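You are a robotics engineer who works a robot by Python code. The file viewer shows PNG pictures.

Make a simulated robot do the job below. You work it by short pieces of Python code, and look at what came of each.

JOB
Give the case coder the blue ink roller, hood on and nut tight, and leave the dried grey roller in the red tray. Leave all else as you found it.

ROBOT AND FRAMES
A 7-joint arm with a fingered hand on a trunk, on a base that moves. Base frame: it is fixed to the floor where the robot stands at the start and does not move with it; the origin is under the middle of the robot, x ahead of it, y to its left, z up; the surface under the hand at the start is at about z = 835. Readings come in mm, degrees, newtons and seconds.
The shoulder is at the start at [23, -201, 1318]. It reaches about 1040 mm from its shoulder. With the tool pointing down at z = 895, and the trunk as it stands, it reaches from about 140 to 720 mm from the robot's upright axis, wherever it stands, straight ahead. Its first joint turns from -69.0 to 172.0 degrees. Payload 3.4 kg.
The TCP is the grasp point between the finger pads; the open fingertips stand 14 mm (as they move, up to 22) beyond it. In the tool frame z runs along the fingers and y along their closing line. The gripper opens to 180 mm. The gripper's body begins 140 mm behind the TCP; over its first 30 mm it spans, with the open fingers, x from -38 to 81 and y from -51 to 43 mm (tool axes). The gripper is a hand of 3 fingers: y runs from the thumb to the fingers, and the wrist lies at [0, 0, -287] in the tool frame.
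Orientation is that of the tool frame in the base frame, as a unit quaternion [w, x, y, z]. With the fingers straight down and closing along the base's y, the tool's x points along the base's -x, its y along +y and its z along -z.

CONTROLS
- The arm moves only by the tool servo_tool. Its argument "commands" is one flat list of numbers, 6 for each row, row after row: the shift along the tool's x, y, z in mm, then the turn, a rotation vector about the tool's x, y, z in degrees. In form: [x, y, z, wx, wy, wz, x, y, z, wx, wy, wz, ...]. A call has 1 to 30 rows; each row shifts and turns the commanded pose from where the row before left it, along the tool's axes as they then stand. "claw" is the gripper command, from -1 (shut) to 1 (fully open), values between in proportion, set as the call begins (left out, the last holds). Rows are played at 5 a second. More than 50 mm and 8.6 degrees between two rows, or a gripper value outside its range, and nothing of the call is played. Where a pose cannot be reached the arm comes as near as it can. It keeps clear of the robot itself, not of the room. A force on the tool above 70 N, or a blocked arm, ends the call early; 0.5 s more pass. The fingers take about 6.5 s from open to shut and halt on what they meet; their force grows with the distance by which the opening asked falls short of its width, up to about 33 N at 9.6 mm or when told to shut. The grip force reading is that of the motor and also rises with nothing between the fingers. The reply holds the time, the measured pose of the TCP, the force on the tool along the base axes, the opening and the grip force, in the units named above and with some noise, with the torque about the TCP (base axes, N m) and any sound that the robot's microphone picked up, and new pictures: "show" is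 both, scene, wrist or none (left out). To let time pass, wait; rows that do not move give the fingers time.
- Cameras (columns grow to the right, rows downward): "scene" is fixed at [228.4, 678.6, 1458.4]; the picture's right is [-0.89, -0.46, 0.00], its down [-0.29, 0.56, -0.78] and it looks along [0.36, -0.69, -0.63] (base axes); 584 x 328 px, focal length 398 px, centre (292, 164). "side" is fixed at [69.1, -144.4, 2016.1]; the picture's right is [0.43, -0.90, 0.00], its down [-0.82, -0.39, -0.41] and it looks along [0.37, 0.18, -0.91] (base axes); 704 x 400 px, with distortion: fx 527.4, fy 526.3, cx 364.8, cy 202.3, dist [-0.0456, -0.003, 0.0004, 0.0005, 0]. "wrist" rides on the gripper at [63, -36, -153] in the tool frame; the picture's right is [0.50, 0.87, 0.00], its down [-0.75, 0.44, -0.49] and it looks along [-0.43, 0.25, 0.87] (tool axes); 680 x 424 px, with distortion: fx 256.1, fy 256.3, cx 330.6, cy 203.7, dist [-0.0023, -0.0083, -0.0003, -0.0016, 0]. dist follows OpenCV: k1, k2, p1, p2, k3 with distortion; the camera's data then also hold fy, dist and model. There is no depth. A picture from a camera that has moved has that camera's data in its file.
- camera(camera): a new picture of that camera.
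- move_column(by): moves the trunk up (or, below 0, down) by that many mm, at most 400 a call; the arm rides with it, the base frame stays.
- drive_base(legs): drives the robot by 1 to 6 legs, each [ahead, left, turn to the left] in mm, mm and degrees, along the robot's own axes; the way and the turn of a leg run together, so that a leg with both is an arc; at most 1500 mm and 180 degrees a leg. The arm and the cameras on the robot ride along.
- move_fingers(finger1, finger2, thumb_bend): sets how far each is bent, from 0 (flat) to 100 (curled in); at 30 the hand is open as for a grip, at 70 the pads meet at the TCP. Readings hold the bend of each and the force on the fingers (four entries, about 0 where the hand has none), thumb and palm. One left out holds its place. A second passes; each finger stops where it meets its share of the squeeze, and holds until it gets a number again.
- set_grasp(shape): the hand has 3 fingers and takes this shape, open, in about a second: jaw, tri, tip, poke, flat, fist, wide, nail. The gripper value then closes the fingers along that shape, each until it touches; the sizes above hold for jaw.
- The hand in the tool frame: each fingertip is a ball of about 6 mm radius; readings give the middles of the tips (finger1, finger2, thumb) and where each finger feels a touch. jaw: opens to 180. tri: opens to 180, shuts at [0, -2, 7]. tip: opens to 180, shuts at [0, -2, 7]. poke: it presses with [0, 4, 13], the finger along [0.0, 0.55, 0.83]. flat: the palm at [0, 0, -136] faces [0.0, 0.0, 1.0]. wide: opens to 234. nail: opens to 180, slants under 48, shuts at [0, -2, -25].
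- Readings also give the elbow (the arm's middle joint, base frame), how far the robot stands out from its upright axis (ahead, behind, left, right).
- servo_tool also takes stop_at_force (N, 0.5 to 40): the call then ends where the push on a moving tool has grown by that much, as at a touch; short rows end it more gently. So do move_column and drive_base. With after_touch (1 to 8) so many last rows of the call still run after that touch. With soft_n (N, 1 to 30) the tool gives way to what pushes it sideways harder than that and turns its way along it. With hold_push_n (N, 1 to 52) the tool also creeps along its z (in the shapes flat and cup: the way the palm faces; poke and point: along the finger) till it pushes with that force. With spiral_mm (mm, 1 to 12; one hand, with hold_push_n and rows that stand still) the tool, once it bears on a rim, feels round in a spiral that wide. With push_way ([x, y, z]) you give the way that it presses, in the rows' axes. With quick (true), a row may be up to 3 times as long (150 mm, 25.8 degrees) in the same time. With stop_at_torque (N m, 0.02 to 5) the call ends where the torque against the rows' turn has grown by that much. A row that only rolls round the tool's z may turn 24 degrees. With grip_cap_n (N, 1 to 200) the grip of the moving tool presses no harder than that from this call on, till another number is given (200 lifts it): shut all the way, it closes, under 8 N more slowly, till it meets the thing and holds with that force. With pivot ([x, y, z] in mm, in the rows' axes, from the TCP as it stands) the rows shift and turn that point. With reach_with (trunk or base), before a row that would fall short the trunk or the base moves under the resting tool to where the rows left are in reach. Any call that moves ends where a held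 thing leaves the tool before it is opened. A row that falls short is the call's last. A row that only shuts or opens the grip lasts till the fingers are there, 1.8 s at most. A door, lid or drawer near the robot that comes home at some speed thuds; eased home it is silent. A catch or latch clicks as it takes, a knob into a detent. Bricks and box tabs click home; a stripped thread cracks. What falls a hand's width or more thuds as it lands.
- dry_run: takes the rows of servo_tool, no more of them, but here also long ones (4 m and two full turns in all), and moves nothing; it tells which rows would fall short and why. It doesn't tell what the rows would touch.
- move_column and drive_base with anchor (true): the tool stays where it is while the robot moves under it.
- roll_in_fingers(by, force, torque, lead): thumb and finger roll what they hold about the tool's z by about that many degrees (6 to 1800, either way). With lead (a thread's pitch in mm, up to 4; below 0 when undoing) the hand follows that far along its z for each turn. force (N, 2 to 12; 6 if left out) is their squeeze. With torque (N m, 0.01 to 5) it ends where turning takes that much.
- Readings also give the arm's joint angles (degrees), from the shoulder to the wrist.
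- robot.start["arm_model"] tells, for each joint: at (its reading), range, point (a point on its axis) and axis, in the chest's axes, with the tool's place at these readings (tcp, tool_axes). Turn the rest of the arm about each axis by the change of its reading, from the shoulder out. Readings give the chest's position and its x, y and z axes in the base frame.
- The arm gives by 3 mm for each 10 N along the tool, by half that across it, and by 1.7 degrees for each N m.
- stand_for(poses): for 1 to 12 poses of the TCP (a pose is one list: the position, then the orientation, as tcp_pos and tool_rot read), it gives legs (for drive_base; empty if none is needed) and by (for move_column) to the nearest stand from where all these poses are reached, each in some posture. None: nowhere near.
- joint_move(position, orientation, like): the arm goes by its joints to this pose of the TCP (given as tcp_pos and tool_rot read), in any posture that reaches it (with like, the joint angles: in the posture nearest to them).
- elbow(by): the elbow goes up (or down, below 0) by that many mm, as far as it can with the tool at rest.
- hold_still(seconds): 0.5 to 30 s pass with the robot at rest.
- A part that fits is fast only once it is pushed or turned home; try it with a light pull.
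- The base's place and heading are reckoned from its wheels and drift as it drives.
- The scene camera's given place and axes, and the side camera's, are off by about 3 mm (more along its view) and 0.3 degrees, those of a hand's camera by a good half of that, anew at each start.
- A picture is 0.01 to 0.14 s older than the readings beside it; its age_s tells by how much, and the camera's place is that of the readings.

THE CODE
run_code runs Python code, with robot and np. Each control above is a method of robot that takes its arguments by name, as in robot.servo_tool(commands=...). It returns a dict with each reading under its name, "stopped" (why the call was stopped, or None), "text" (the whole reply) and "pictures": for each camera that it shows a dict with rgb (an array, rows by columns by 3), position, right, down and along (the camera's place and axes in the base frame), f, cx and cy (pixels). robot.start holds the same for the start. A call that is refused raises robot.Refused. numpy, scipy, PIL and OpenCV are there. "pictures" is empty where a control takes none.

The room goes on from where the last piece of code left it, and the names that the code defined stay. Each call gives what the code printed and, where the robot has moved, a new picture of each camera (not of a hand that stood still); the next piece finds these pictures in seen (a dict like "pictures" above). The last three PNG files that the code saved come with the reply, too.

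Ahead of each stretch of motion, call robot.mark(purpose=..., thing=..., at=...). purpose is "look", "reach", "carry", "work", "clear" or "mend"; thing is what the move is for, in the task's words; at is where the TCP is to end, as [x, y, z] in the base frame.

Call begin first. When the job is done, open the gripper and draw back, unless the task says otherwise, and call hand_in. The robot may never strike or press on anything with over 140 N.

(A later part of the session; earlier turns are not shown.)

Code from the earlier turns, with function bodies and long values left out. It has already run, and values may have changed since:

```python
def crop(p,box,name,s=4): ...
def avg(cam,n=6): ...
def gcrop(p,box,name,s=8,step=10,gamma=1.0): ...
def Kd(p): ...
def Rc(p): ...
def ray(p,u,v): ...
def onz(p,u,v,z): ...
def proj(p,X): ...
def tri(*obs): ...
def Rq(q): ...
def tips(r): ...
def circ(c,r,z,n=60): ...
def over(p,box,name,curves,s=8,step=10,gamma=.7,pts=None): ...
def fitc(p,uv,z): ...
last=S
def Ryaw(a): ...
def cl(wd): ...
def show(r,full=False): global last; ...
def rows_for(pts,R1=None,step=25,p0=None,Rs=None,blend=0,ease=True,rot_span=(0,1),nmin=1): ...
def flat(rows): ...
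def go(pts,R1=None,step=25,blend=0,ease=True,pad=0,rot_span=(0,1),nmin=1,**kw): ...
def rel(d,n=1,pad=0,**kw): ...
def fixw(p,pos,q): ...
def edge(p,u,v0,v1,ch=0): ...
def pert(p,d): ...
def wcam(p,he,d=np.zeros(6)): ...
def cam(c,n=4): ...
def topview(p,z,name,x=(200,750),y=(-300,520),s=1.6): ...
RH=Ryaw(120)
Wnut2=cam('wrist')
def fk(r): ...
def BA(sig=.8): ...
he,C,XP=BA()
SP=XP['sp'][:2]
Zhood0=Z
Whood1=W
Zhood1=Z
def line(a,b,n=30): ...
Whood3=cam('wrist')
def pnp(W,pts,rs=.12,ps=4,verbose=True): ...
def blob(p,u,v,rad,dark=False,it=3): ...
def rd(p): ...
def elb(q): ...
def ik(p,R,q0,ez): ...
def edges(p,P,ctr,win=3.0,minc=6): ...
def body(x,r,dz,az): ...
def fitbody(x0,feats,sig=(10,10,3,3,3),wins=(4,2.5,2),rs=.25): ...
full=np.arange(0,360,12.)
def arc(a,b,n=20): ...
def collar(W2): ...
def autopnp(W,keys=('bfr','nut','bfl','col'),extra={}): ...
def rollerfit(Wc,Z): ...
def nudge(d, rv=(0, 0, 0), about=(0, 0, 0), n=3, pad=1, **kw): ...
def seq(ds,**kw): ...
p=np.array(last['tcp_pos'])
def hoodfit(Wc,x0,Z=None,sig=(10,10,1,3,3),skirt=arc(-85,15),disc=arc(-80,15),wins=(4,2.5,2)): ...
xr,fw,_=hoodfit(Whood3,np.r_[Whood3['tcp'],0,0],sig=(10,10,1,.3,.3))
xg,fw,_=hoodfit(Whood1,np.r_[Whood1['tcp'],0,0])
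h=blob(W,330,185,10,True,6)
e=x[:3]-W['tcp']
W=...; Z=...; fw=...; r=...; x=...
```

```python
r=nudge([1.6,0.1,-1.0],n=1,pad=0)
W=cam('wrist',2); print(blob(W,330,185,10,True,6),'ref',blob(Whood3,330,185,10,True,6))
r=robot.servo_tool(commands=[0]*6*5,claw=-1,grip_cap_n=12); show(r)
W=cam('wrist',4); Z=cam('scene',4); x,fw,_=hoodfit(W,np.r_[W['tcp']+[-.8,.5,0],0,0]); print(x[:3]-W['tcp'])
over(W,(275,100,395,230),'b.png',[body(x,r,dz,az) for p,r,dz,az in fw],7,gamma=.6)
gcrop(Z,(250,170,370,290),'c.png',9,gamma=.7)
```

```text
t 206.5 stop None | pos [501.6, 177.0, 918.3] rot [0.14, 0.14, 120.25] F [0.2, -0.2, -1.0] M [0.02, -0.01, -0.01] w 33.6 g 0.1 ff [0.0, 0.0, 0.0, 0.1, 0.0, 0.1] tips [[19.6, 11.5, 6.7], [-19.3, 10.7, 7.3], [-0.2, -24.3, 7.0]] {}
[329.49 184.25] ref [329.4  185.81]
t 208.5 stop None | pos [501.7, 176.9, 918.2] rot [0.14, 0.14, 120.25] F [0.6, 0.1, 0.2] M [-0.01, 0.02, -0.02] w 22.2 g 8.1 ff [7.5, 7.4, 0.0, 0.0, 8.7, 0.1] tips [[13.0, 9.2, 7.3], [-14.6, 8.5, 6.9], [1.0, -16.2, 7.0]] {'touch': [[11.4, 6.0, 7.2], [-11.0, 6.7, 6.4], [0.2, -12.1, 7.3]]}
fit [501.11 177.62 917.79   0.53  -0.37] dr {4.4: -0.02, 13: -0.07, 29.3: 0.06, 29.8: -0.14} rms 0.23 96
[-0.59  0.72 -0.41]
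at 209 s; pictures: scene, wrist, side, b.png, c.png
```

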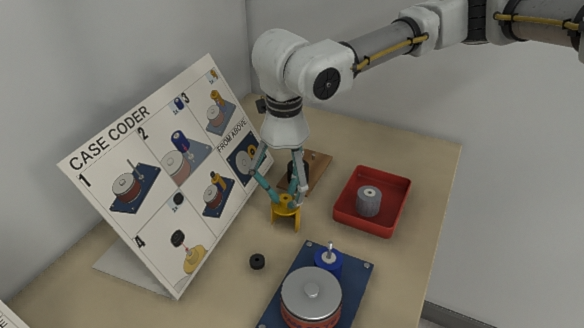

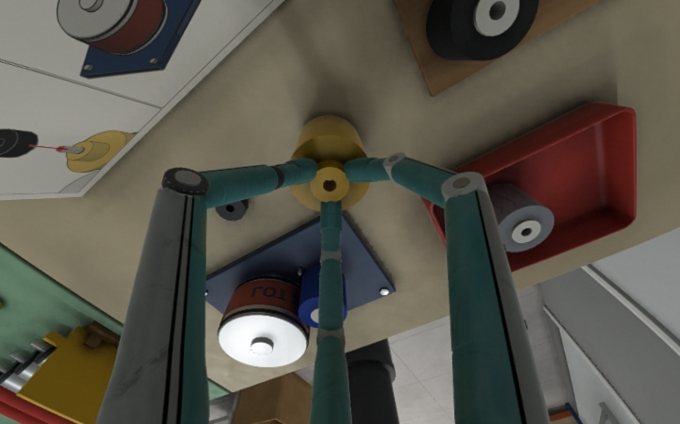

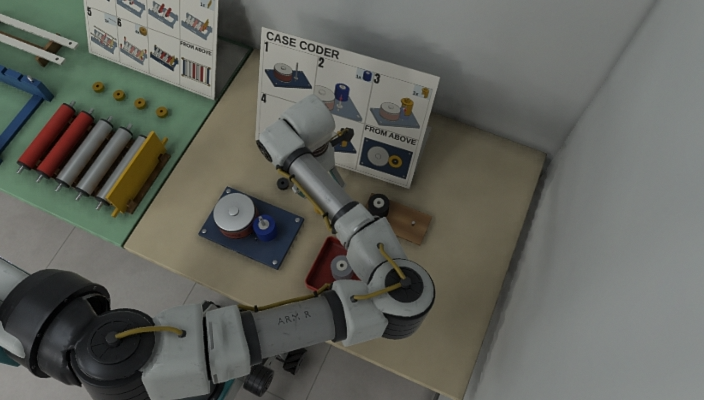

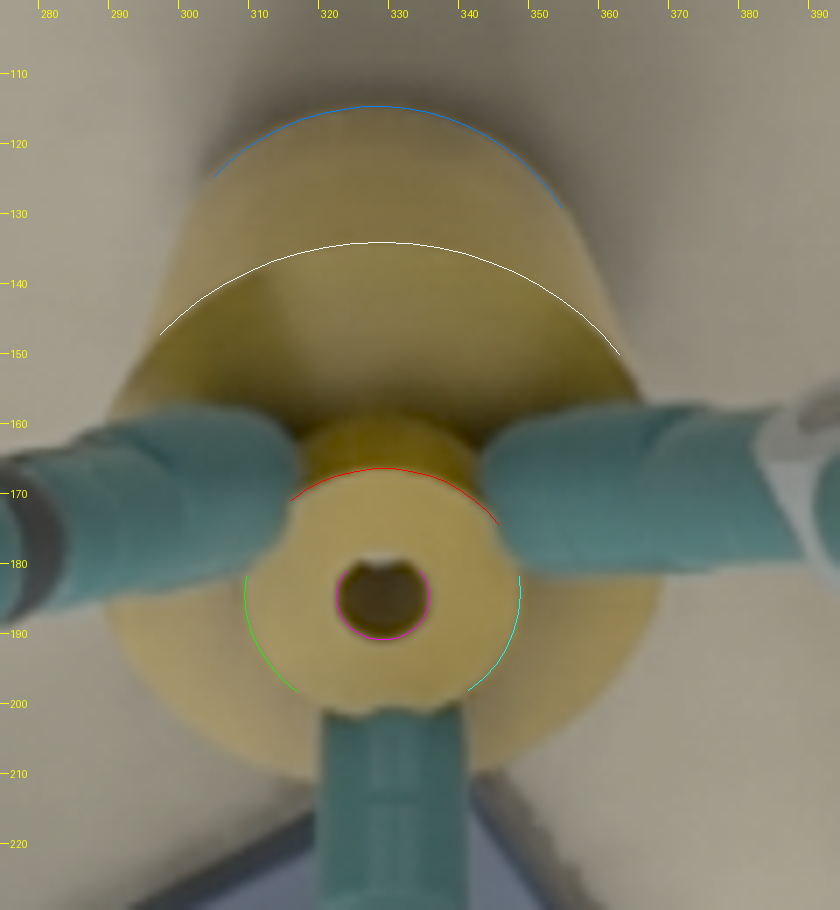

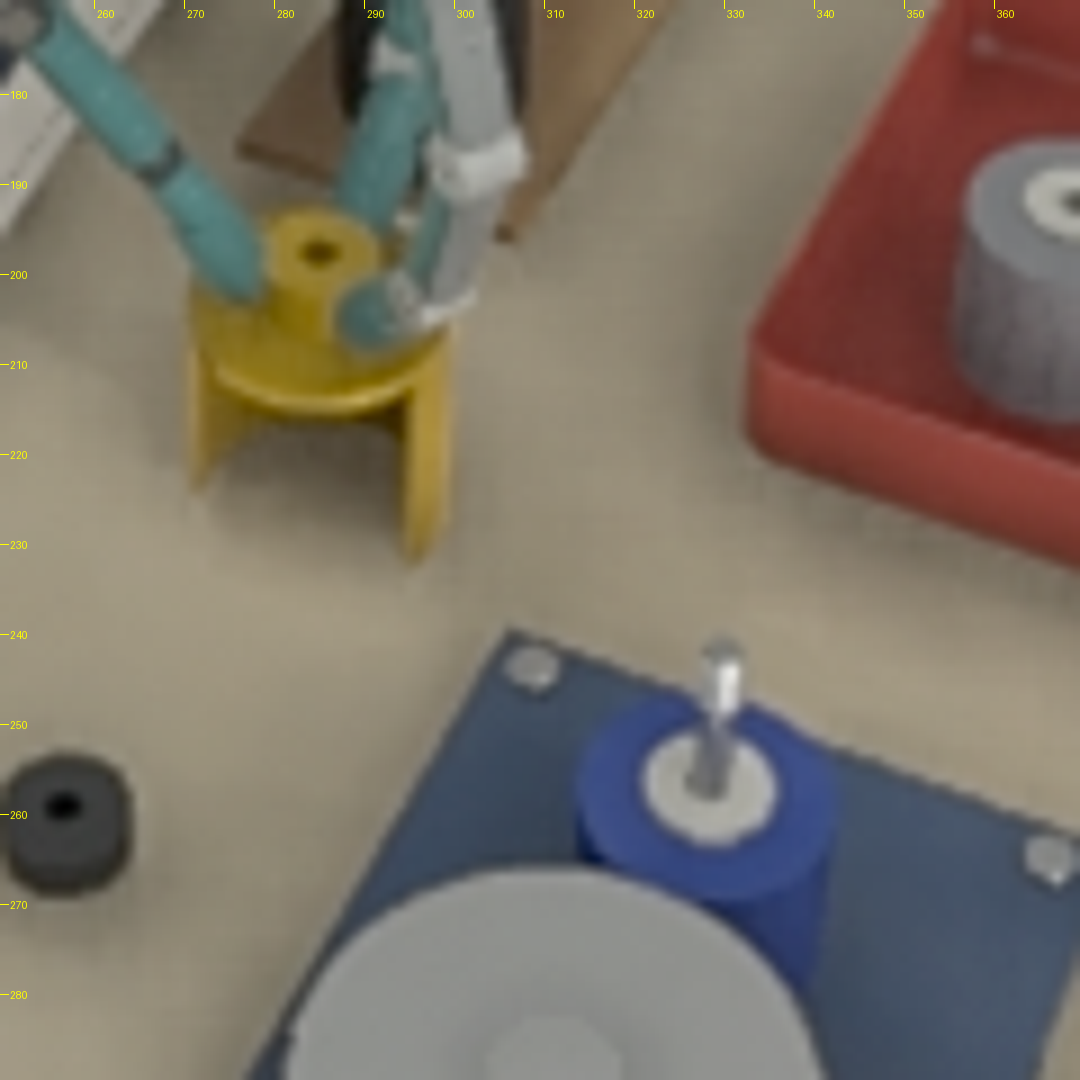

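```python
robot.mark(purpose='carry',thing='hood',at=[373.4,256.6,928])
p=np.array(last['tcp_pos'])
r=go([[p[0],p[1],1048],rd([375,256.2,1052]),rd([375,256.2,993])],RH,step=28,blend=[55,20],pad=1)
W=cam('wrist',6);Z=cam('scene',6)
def hoodrep(W):
    Wc=autopnp(W,('bfr','nut','bfl')); x,fw,_=hoodfit(Wc,np.r_[Wc['true']+[-.7,.6,-.4],0,0])
    print(' hole bottom err',body(x,0,-18,[0])[0]-XP['sp'],'skirt bottom',body(x,0,-81.5,[0])[0]-np.r_[SP,900]); return Wc,x,fw
print('first removal'); Wc1,x1,_=hoodrep(Whood1)
print('now'); Wc,x,fw=hoodrep(W)
def skirt(x,a0,a1): return [np.r_[body(x,29.5,-18,[a]),body(x,29.3,-81.5,[a]),body(x,26.5,-81.5,[a]),body(x,26.5,-18,[a])] for a in (a0,a1)]
over(Wc,(275,100,395,230),'a.png',[body(x,r,dz,az) for p,r,dz,az in fw]+[circ(SP,24.8,900),circ(SP,24.8,856)],7,gamma=.6)
over(Z,(295,205,365,295),'b.png',skirt(x,22,162)+[body(x,4.4,0,full)],12,gamma=.7)
over(Zhood1,(295,205,365,295),'c.png',skirt(x1,22,162)+[body(x1,4.4,0,full)],12,gamma=.7)
for k in ('pin','pin2'): d=XP[k][:2]-SP; print(k,np.linalg.norm(d),np.degrees(np.arctan2(d[1],d[0])))
```

```text
t 212.7 stop None | pos [374.4, 258.9, 992.2] rot [0.14, -0.14, 119.84] F [1.4, 0.2, 0.1] M [0.0, -0.03, -0.01] w 22.6 g 8.3 ff [7.0, 7.0, 0.0, 0.0, 9.1, 0.1] tips [[13.3, 7.3, 7.4], [-14.1, 8.4, 7.1], [-0.2, -16.7, 6.6]] {'touch': [[10.8, 4.9, 8.1], [-10.3, 4.3, 6.3], [0.1, -12.9, 7.6]]}
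first removal
{'bfr': [342.8, 54.1], 'nut': [219.39, 35.37], 'bfl': [193.15, 159.97]}
pnp d [-0.13 -2.06 -0.55  0.03  0.07 -0.78] true tcp [371.57 252.84 971.95] res [-15.2   0.5   1.9 -22.9   0.1   0.9]
fit [370.54 253.27 971.53  -0.79  -1.11] dr {4.4: 0.07, 13: 0.05, 29.3: -0.07, 29.8: -0.04} rms 0.73 94
 hole bottom err [-2.48 -3.55 10.45] skirt bottom [-1.25 -4.42 -9.95]
now
{'bfr': [343.3, 55.52], 'nut': [233.97, 30.53], 'bfl': [204.79, 154.55]}
pnp d [ 0.88 -2.57 -0.81 -0.19 -0.02 -0.16] true tcp [375.28 256.33 991.39] res [ 0.3  0.3 -1.   0.2  0.6 -1.5]
fit [375.   257.3  990.74   0.45  -0.56] dr {4.4: 0.02, 13: -0.07, 29.3: 0.09, 29.8: -0.11} rms 0.25 96
 hole bottom err [ 1.81  0.86 29.66] skirt bottom [2.43 1.36 9.24]
pin 30.79296013648021 152.26049590805687
pin2 30.350928135895945 31.43546392246305
at 213 s; pictures: scene, wrist, side, a.png, b.png, c.png
```

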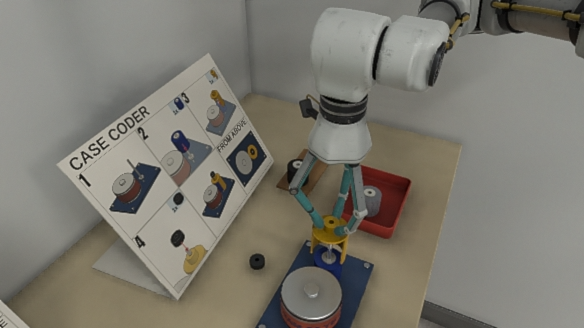

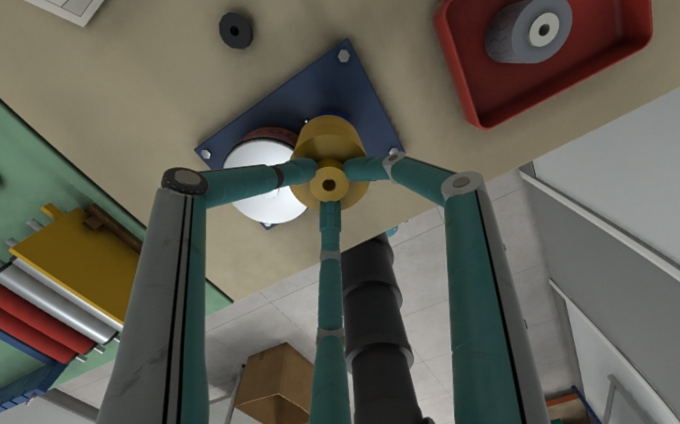

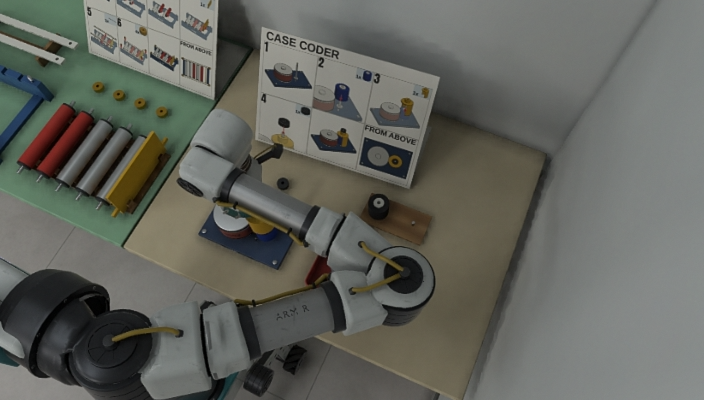

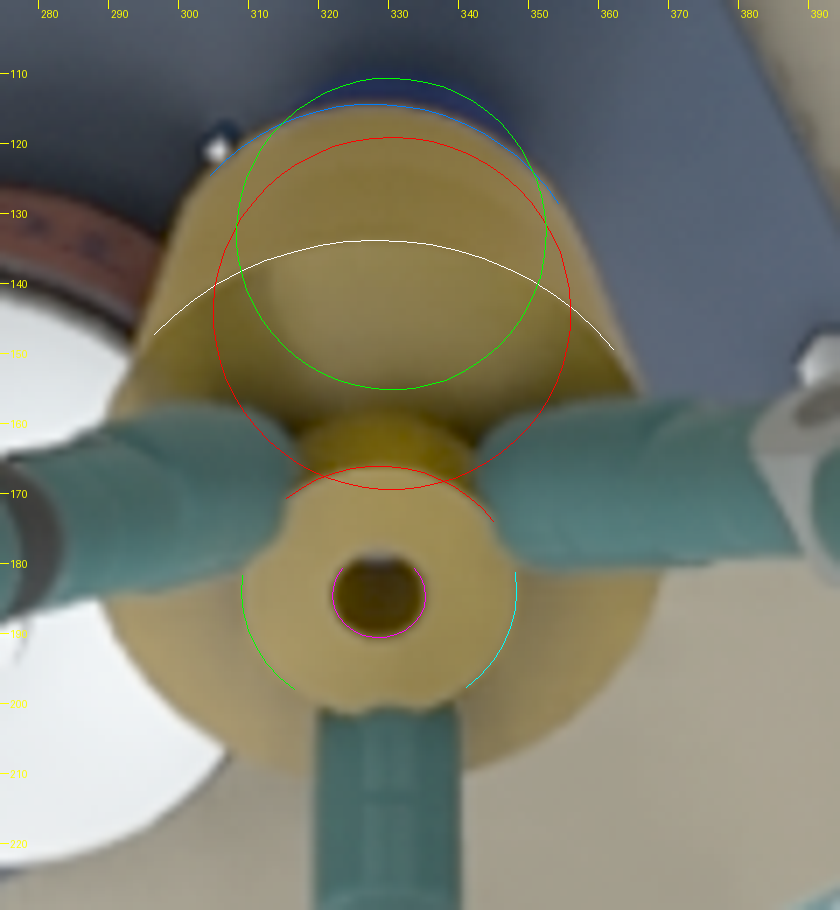

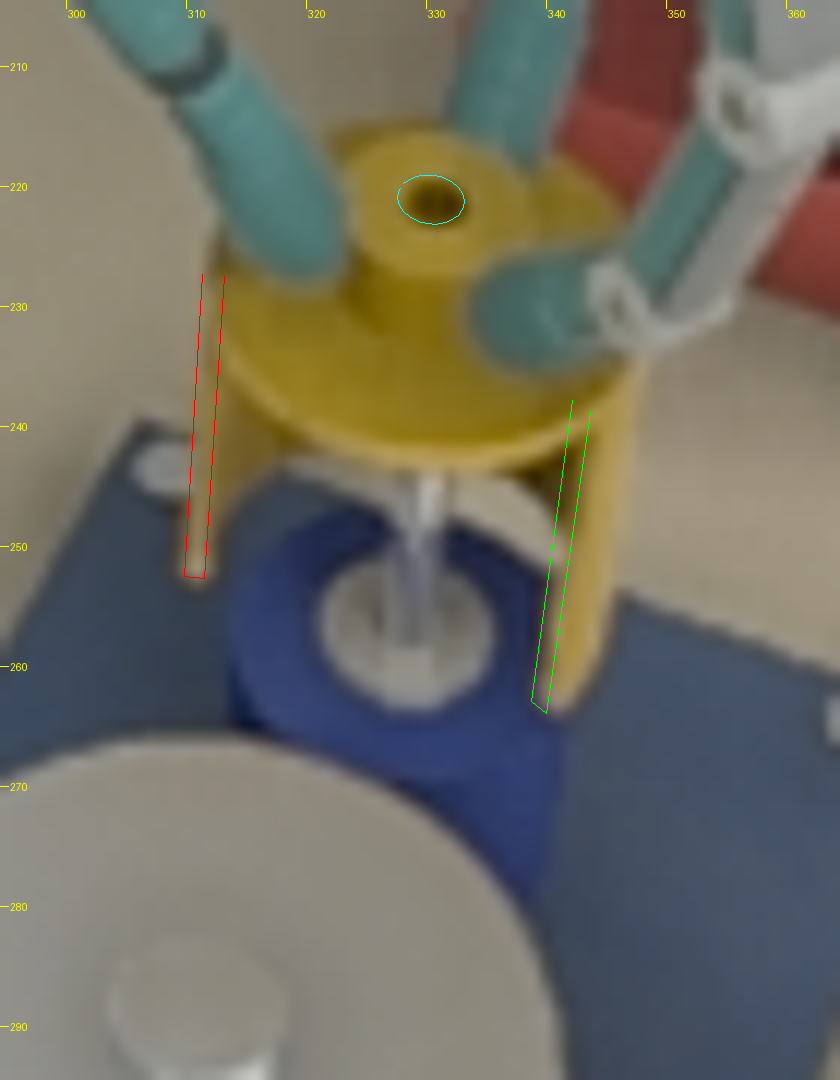

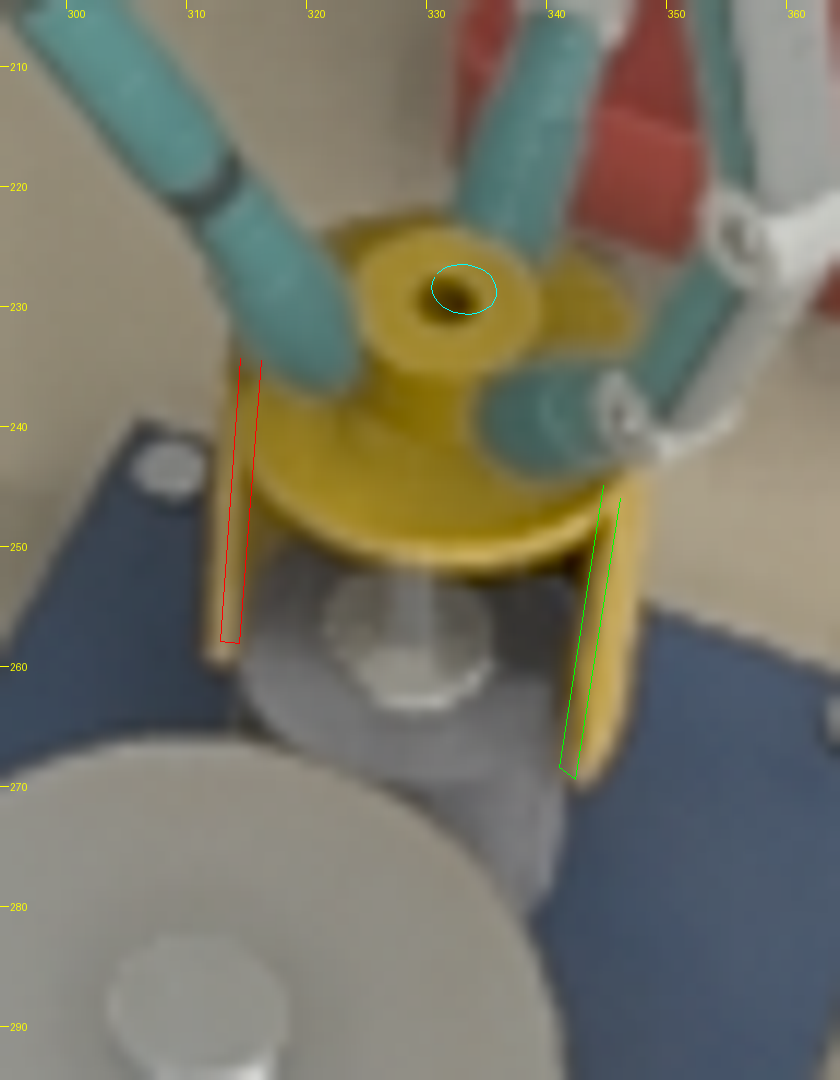

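```python
r=nudge([-1.8,-.9,-6],[-.4,.5,.7],[0,0,-18],n=2,pad=1)
W=cam('wrist',6);Z=cam('scene',6); Wc,x,fw=hoodrep(W)
over(Z,(295,205,365,295),'b.png',skirt(x,22,162)+[body(x,4.4,0,full),line(XP['col'],XP['sp']+[0,0,45])],12,gamma=.7)
```

```text
t 213.7 stop None | pos [372.5, 257.4, 986.4] rot [0.0, 0.69, 120.41] F [0.8, 0.1, -0.7] M [0.02, -0.02, -0.02] w 22.6 g 8.5 ff [6.8, 7.4, 0.0, 0.0, 9.5, 0.0] tips [[13.8, 6.5, 7.2], [-13.4, 6.6, 7.1], [-0.2, -16.7, 6.6]] {'touch': [[11.4, 4.9, 7.0], [-11.2, 5.4, 6.4], [0.3, -12.8, 7.2]]}
{'bfr': [341.4, 55.59], 'nut': [229.42, 28.73], 'bfl': [198.8, 155.58]}
pnp d [ 1.91 -1.91 -0.95 -0.24 -0.03 -0.15] true tcp [374.41 255.49 985.45] res [ 0.3  0.5 -1.3  0.1  0.9 -1.5]
fit [374.71 256.54 984.85  -0.21  -0.  ] dr {4.4: 0.02, 13: -0.05, 29.3: 0.12, 29.8: -0.13} rms 0.39 94
 hole bottom err [ 1.34 -0.1  23.77] skirt bottom [ 1.35 -0.34  3.35]
at 214 s; pictures: scene, wrist, side, b.png
```

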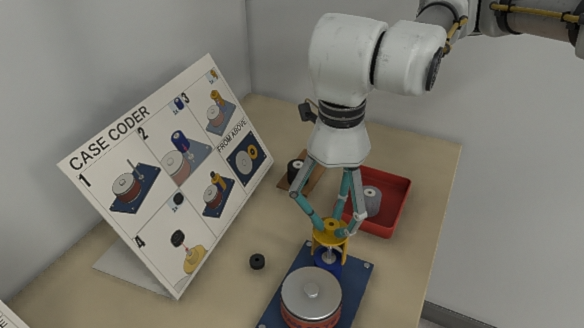

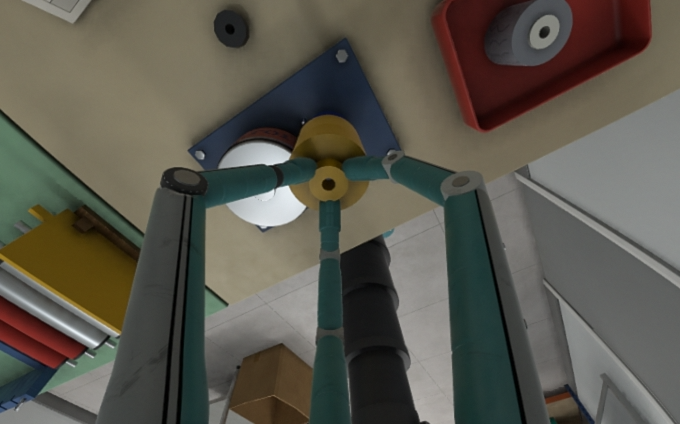

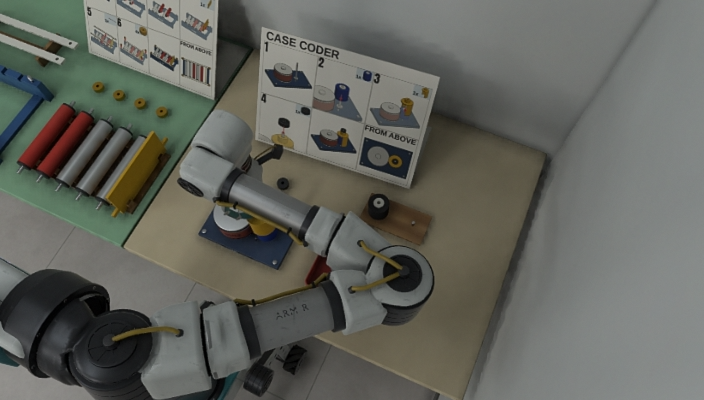

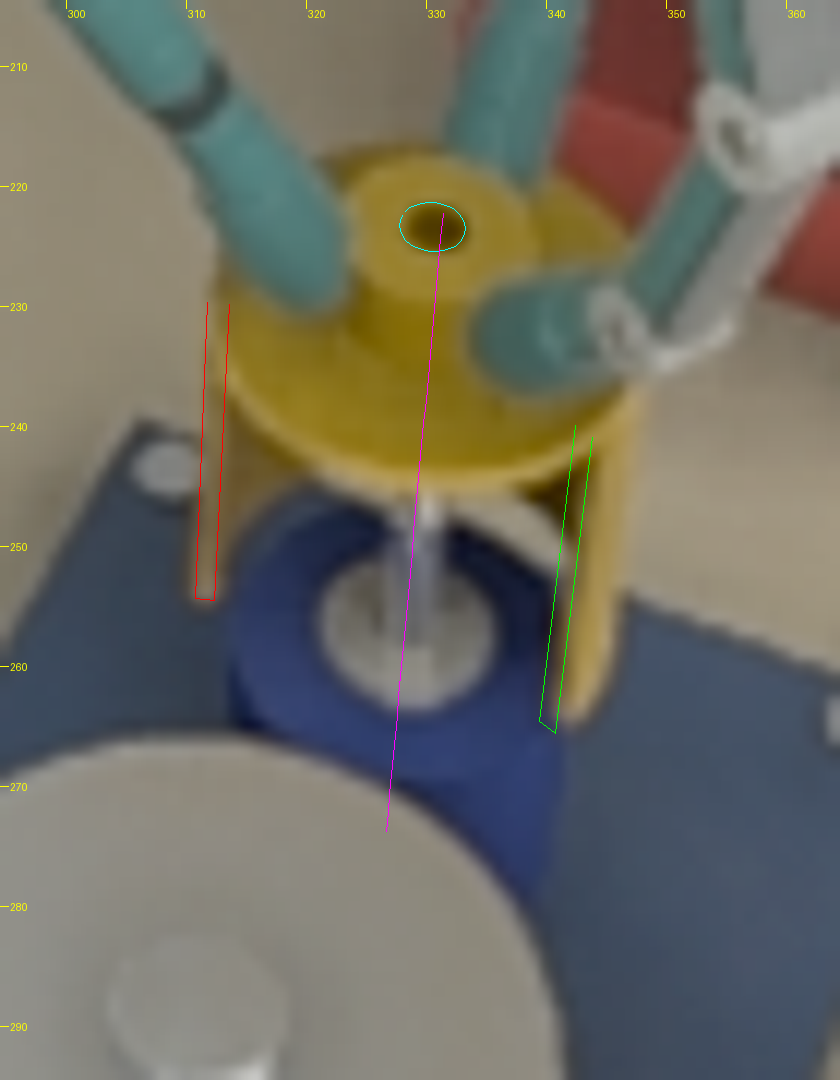

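```python
r=seq([[-1.5,0,-1]]+[[0,0,-2]]*2+[[0,0,-4]]*4,stop_at_force=3)
W=cam('wrist',6);Z=cam('scene',6); Wc,x,fw=hoodrep(W)
over(Wc,(170,0,420,240),'a.png',[body(x,r,dz,az) for p,r,dz,az in fw],4,gamma=.6,pts=np.array([XP[k] for k in ('bfr','nut','bfl','pin2')]))
over(Z,(295,205,365,295),'b.png',skirt(x,22,162)+[body(x,4.4,0,full),line(XP['col'],XP['sp']+[0,0,25])],12,gamma=.7)
```

```text
t 215.6 stop None | pos [371.5, 257.0, 966.2] rot [0.0, 0.69, 120.51] F [0.5, -0.5, -0.6] M [0.0, 0.01, -0.03] w 22.6 g 8.5 ff [7.0, 7.3, 0.0, 0.1, 9.7, 0.0] tips [[13.8, 6.5, 7.2], [-13.4, 6.6, 7.1], [-0.2, -16.7, 6.6]] {'touch': [[10.7, 3.7, 6.7], [-11.0, 4.8, 7.1], [0.6, -12.5, 6.9]]}
{'bfr': [340.7, 53.55], 'nut': [219.0, 24.16], 'bfl': [188.22, 160.71]}
pnp d [ 0.82 -2.09 -1.48 -0.41 -0.03 -0.19] true tcp [372.32 254.91 964.72] res [ 0.3  0.6 -1.3  0.1  1.  -1.8]
fit [372.6  255.98 964.09  -0.43   0.01] dr {4.4: 0.03, 13: -0.05, 29.3: 0.09, 29.8: -0.13} rms 0.22 95
 hole bottom err [-0.77 -0.74  3.  ] skirt bottom [ -0.78  -1.22 -17.41]
at 216 s; pictures: scene, wrist, side, a.png, b.png
```

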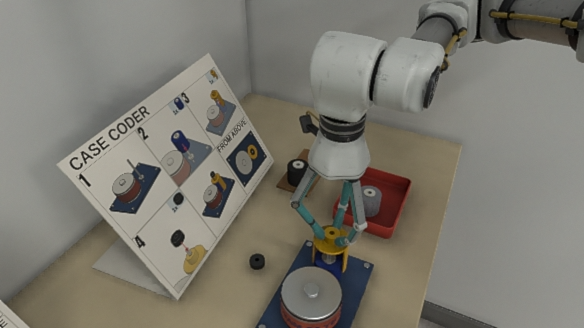

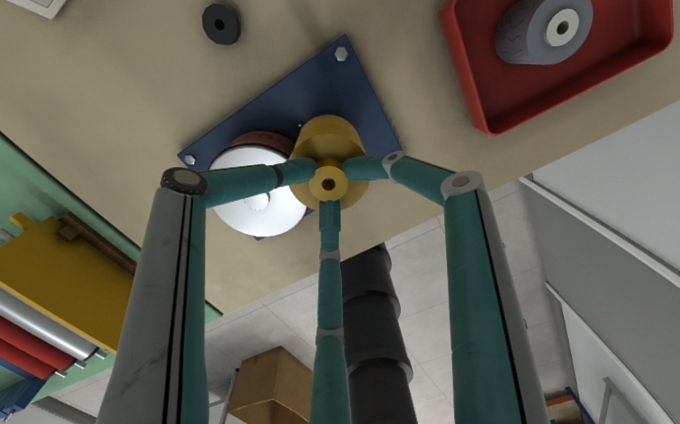

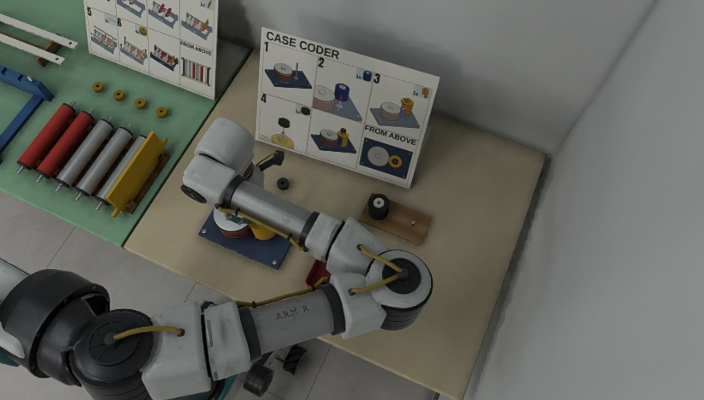

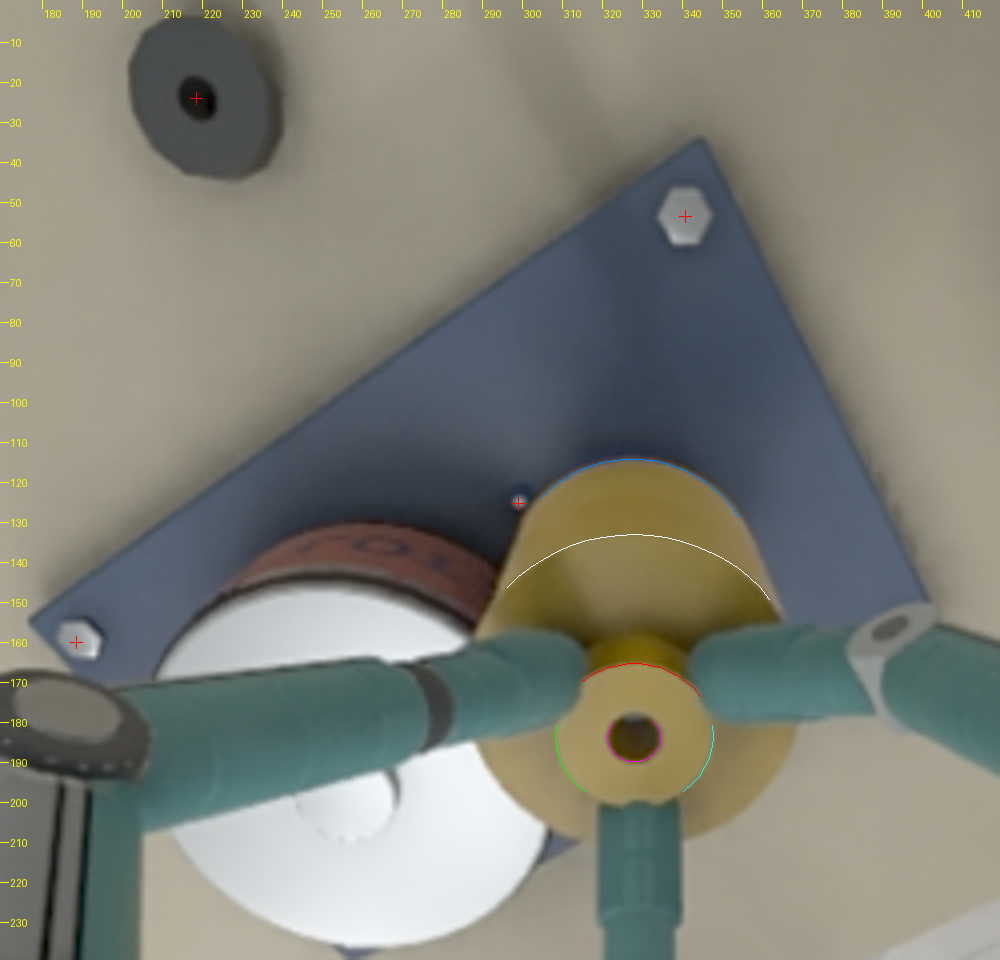

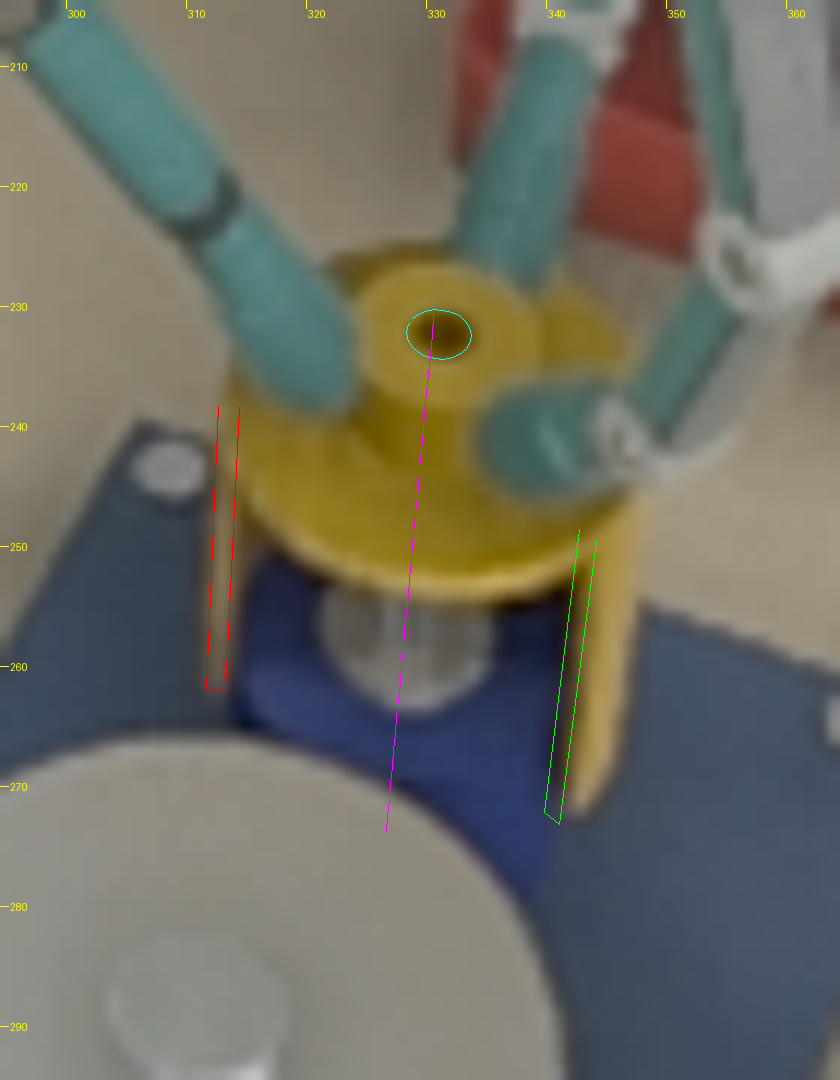

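```python
r=seq([[.8,.7,-1]]+[[0,0,-1.5]]*6+[[0,0,-2.5]]*9+[[0,0,-1.5]]*8,stop_at_force=3.5)
W=cam('wrist',6);Z=cam('scene',6)
gcrop(W,(275,100,395,230),'a.png',7,gamma=.6)
over(Z,(295,215,365,295),'b.png',[circ(SP,13,927.5),circ(SP,29.8,913.5)],12,gamma=.7)
over(Zhood0,(295,215,365,295),'c.png',[circ(SP,13,927.5),circ(SP,29.8,913.5)],12,gamma=.7)
```

```text
t 220.5 stop stopped in row 22: the force on the tool changed by as much as was asked; the commanded pose now lies on the row's line, as far along as the tool got | pos [370.6, 258.0, 928.7] rot [0.0, 0.56, 120.51] F [-0.2, -0.5, 1.9] M [0.01, -0.03, 0.01] w 22.6 g 10.8 ff [8.6, 9.0, 0.0, 0.0, 11.6, 0.0] tips [[12.8, 7.4, 6.0], [-14.2, 6.8, 6.2], [0.3, -17.7, 7.1]] {'touch': [[10.9, 3.8, 5.5], [-10.7, 3.8, 5.7], [-0.8, -13.3, 6.7]]}
at 221 s; pictures: scene, wrist, side, a.png, b.png, c.png
```

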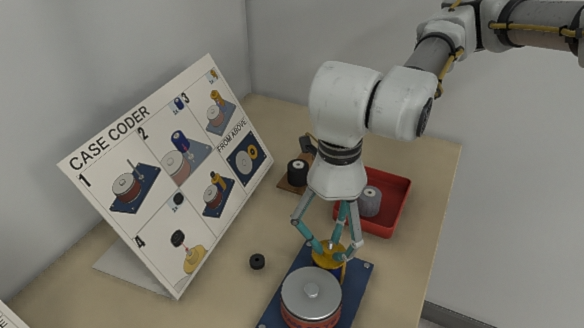

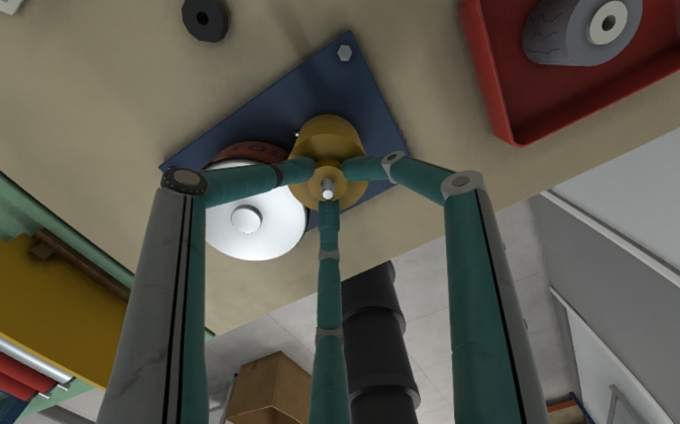

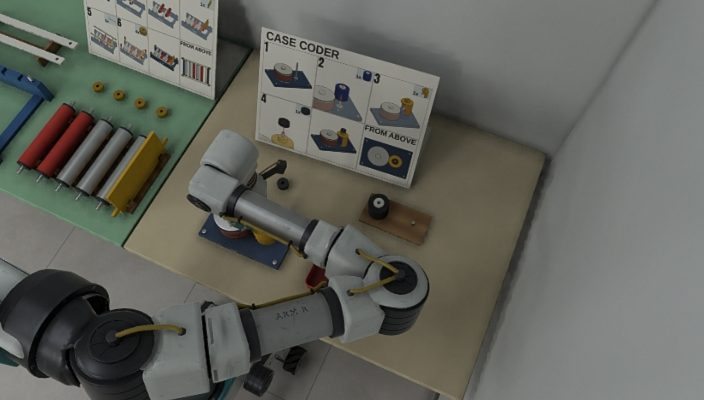

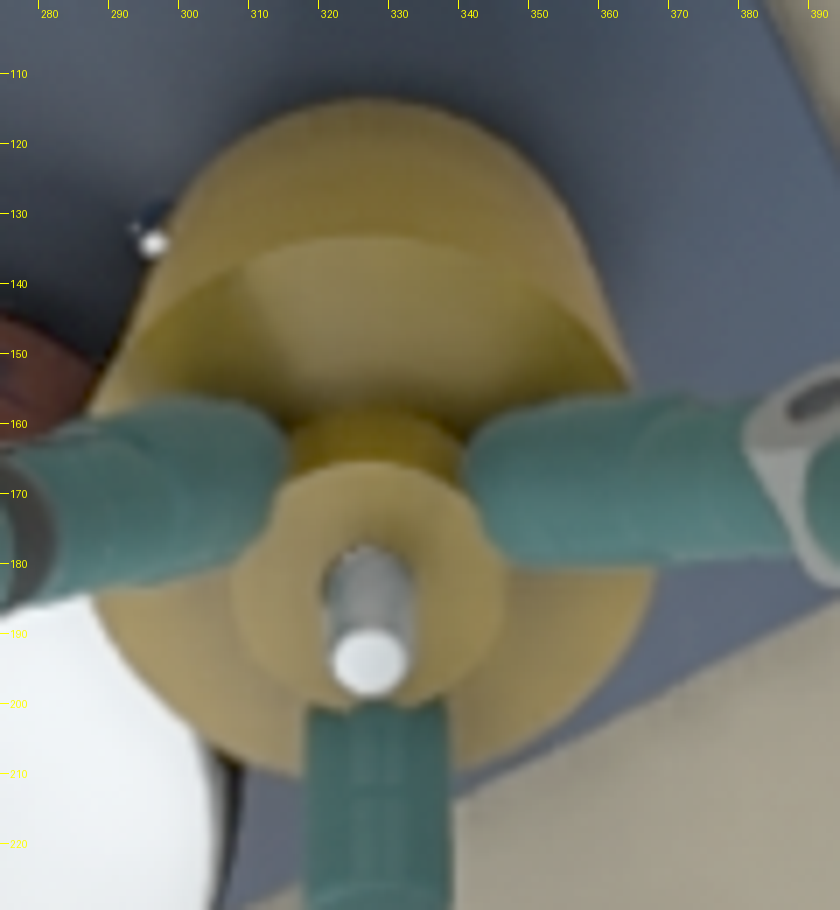

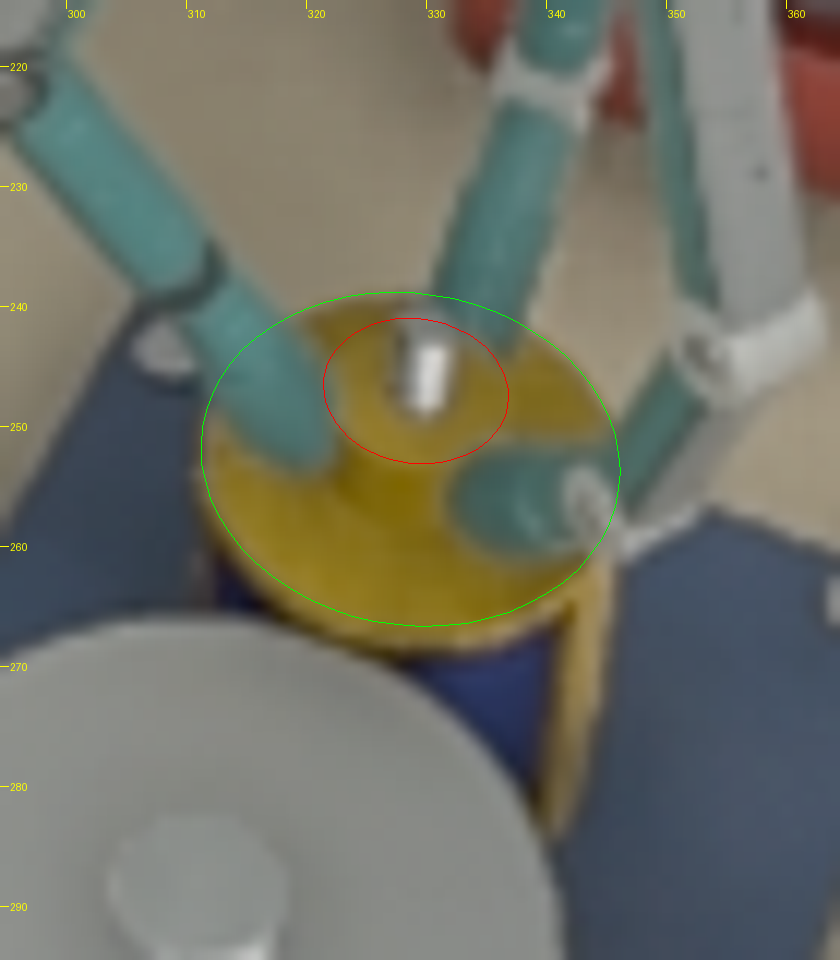

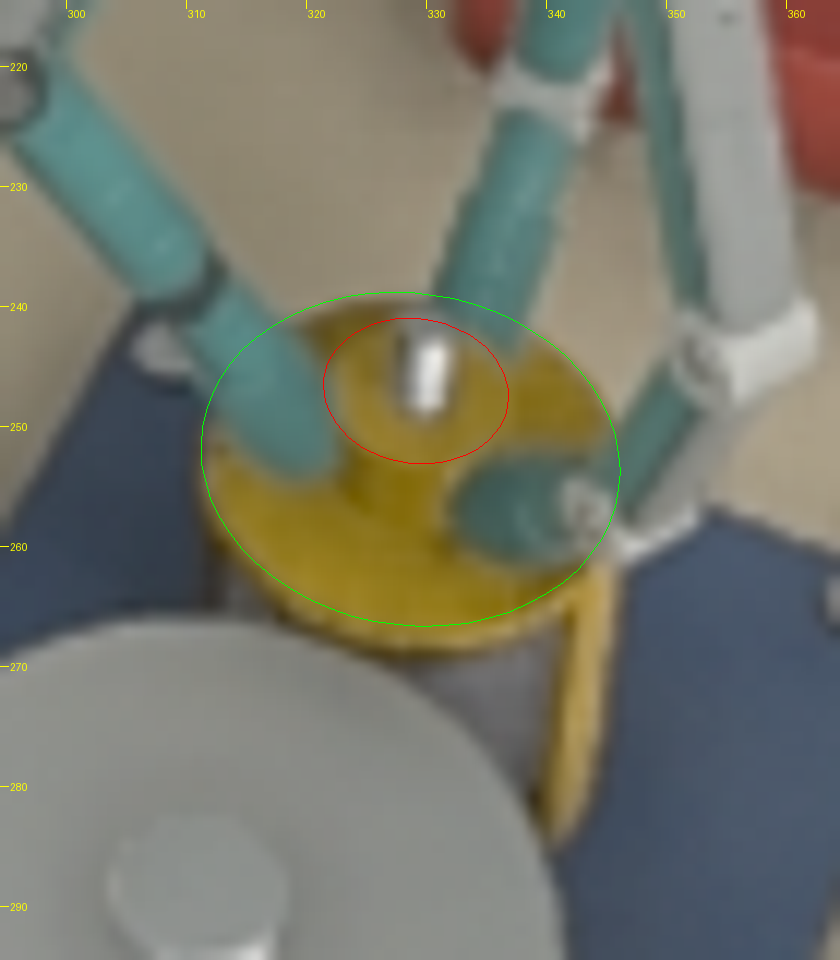

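```python
robot.mark(purpose='clear',thing='hood',at=[373.4,256.6,975])
r=robot.servo_tool(commands=[0]*6,claw=cl(44)); show(r)
robot.mark(purpose='reach',thing='nut',at=[503,286.6,852])
OFF=np.array([1.0,-2.4,-0.8])
p=np.array(last['tcp_pos'])
r=go([[p[0],p[1],983],rd([503.5,286.4,975]),rd([503.5,286.4,866])],RH,step=28,blend=[20,55],pad=1)
W=cam('wrist',6);Z=cam('scene',6)
def nutfit(Wc,x0,sig=(10,10,1,3,3),top=None):
    fw=[(Wc,4.1,0,full)]+[(Wc,14.75,0,a) for a in (top or [np.arange(0,360,7.)])]+[(Wc,14.75,-16,arc(-65,5,12))]
    return fitbody(x0,fw,sig=sig,wins=(3,2,1.5)),fw
xr,_=nutfit(Wnut2,np.r_[onz(Wnut2,330.5,185.7,852.5),0,0],sig=(10,10,1,.2,.2)); print('at release',xr[:3]-Wnut2['tcp'])
h=blob(W,330,175,9,True,6); print(h)
x,fw=nutfit(W,np.r_[onz(W,*h,853),0,0],sig=(10,10,1,.2,.2)); print(x[:3]-W['tcp'])
over(W,(275,110,395,240),'a.png',[body(x,r,dz,az) for p,r,dz,az in fw],7,gamma=.6)
gcrop(Z,(220,200,370,300),'b.png',8,gamma=.7)
```

```text
t 221.7 stop None | pos [370.6, 257.8, 928.3] rot [0.0, 0.69, 120.51] F [-1.2, -0.1, 0.2] M [0.02, 0.02, 0.0] w 44.6 g 0.1 ff [0.0, 0.0, 0.1, 0.0, 0.0, 0.0] tips [[24.4, 12.8, 7.4], [-23.5, 13.1, 6.8], [-0.3, -28.3, 7.3]] {}
t 225.2 stop None | pos [501.9, 289.3, 866.3] rot [0.14, 0.14, 120.0] F [-0.3, 0.8, 0.2] M [0.0, -0.01, 0.04] w 44.6 g 0.2 ff [0.0, 0.1, 0.0, 0.1, 0.1, 0.0] tips [[23.4, 14.3, 6.7], [-24.3, 14.1, 7.1], [-0.3, -28.3, 7.3]] {}
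fit [501.81 287.27 852.61  -0.02  -0.02] dr {4.1: 0.01, 14.75: -0.02} rms 0.48 88
at release [-3.49  1.57 -4.49]
[329.39 176.73]
fit [501.4  289.79 852.84  -0.02  -0.01] dr {4.1: 0.0, 14.75: -0.12} rms 0.47 87
[ -0.5    0.49 -13.46]
at 225 s; pictures: scene, wrist, side, a.png, b.png
```

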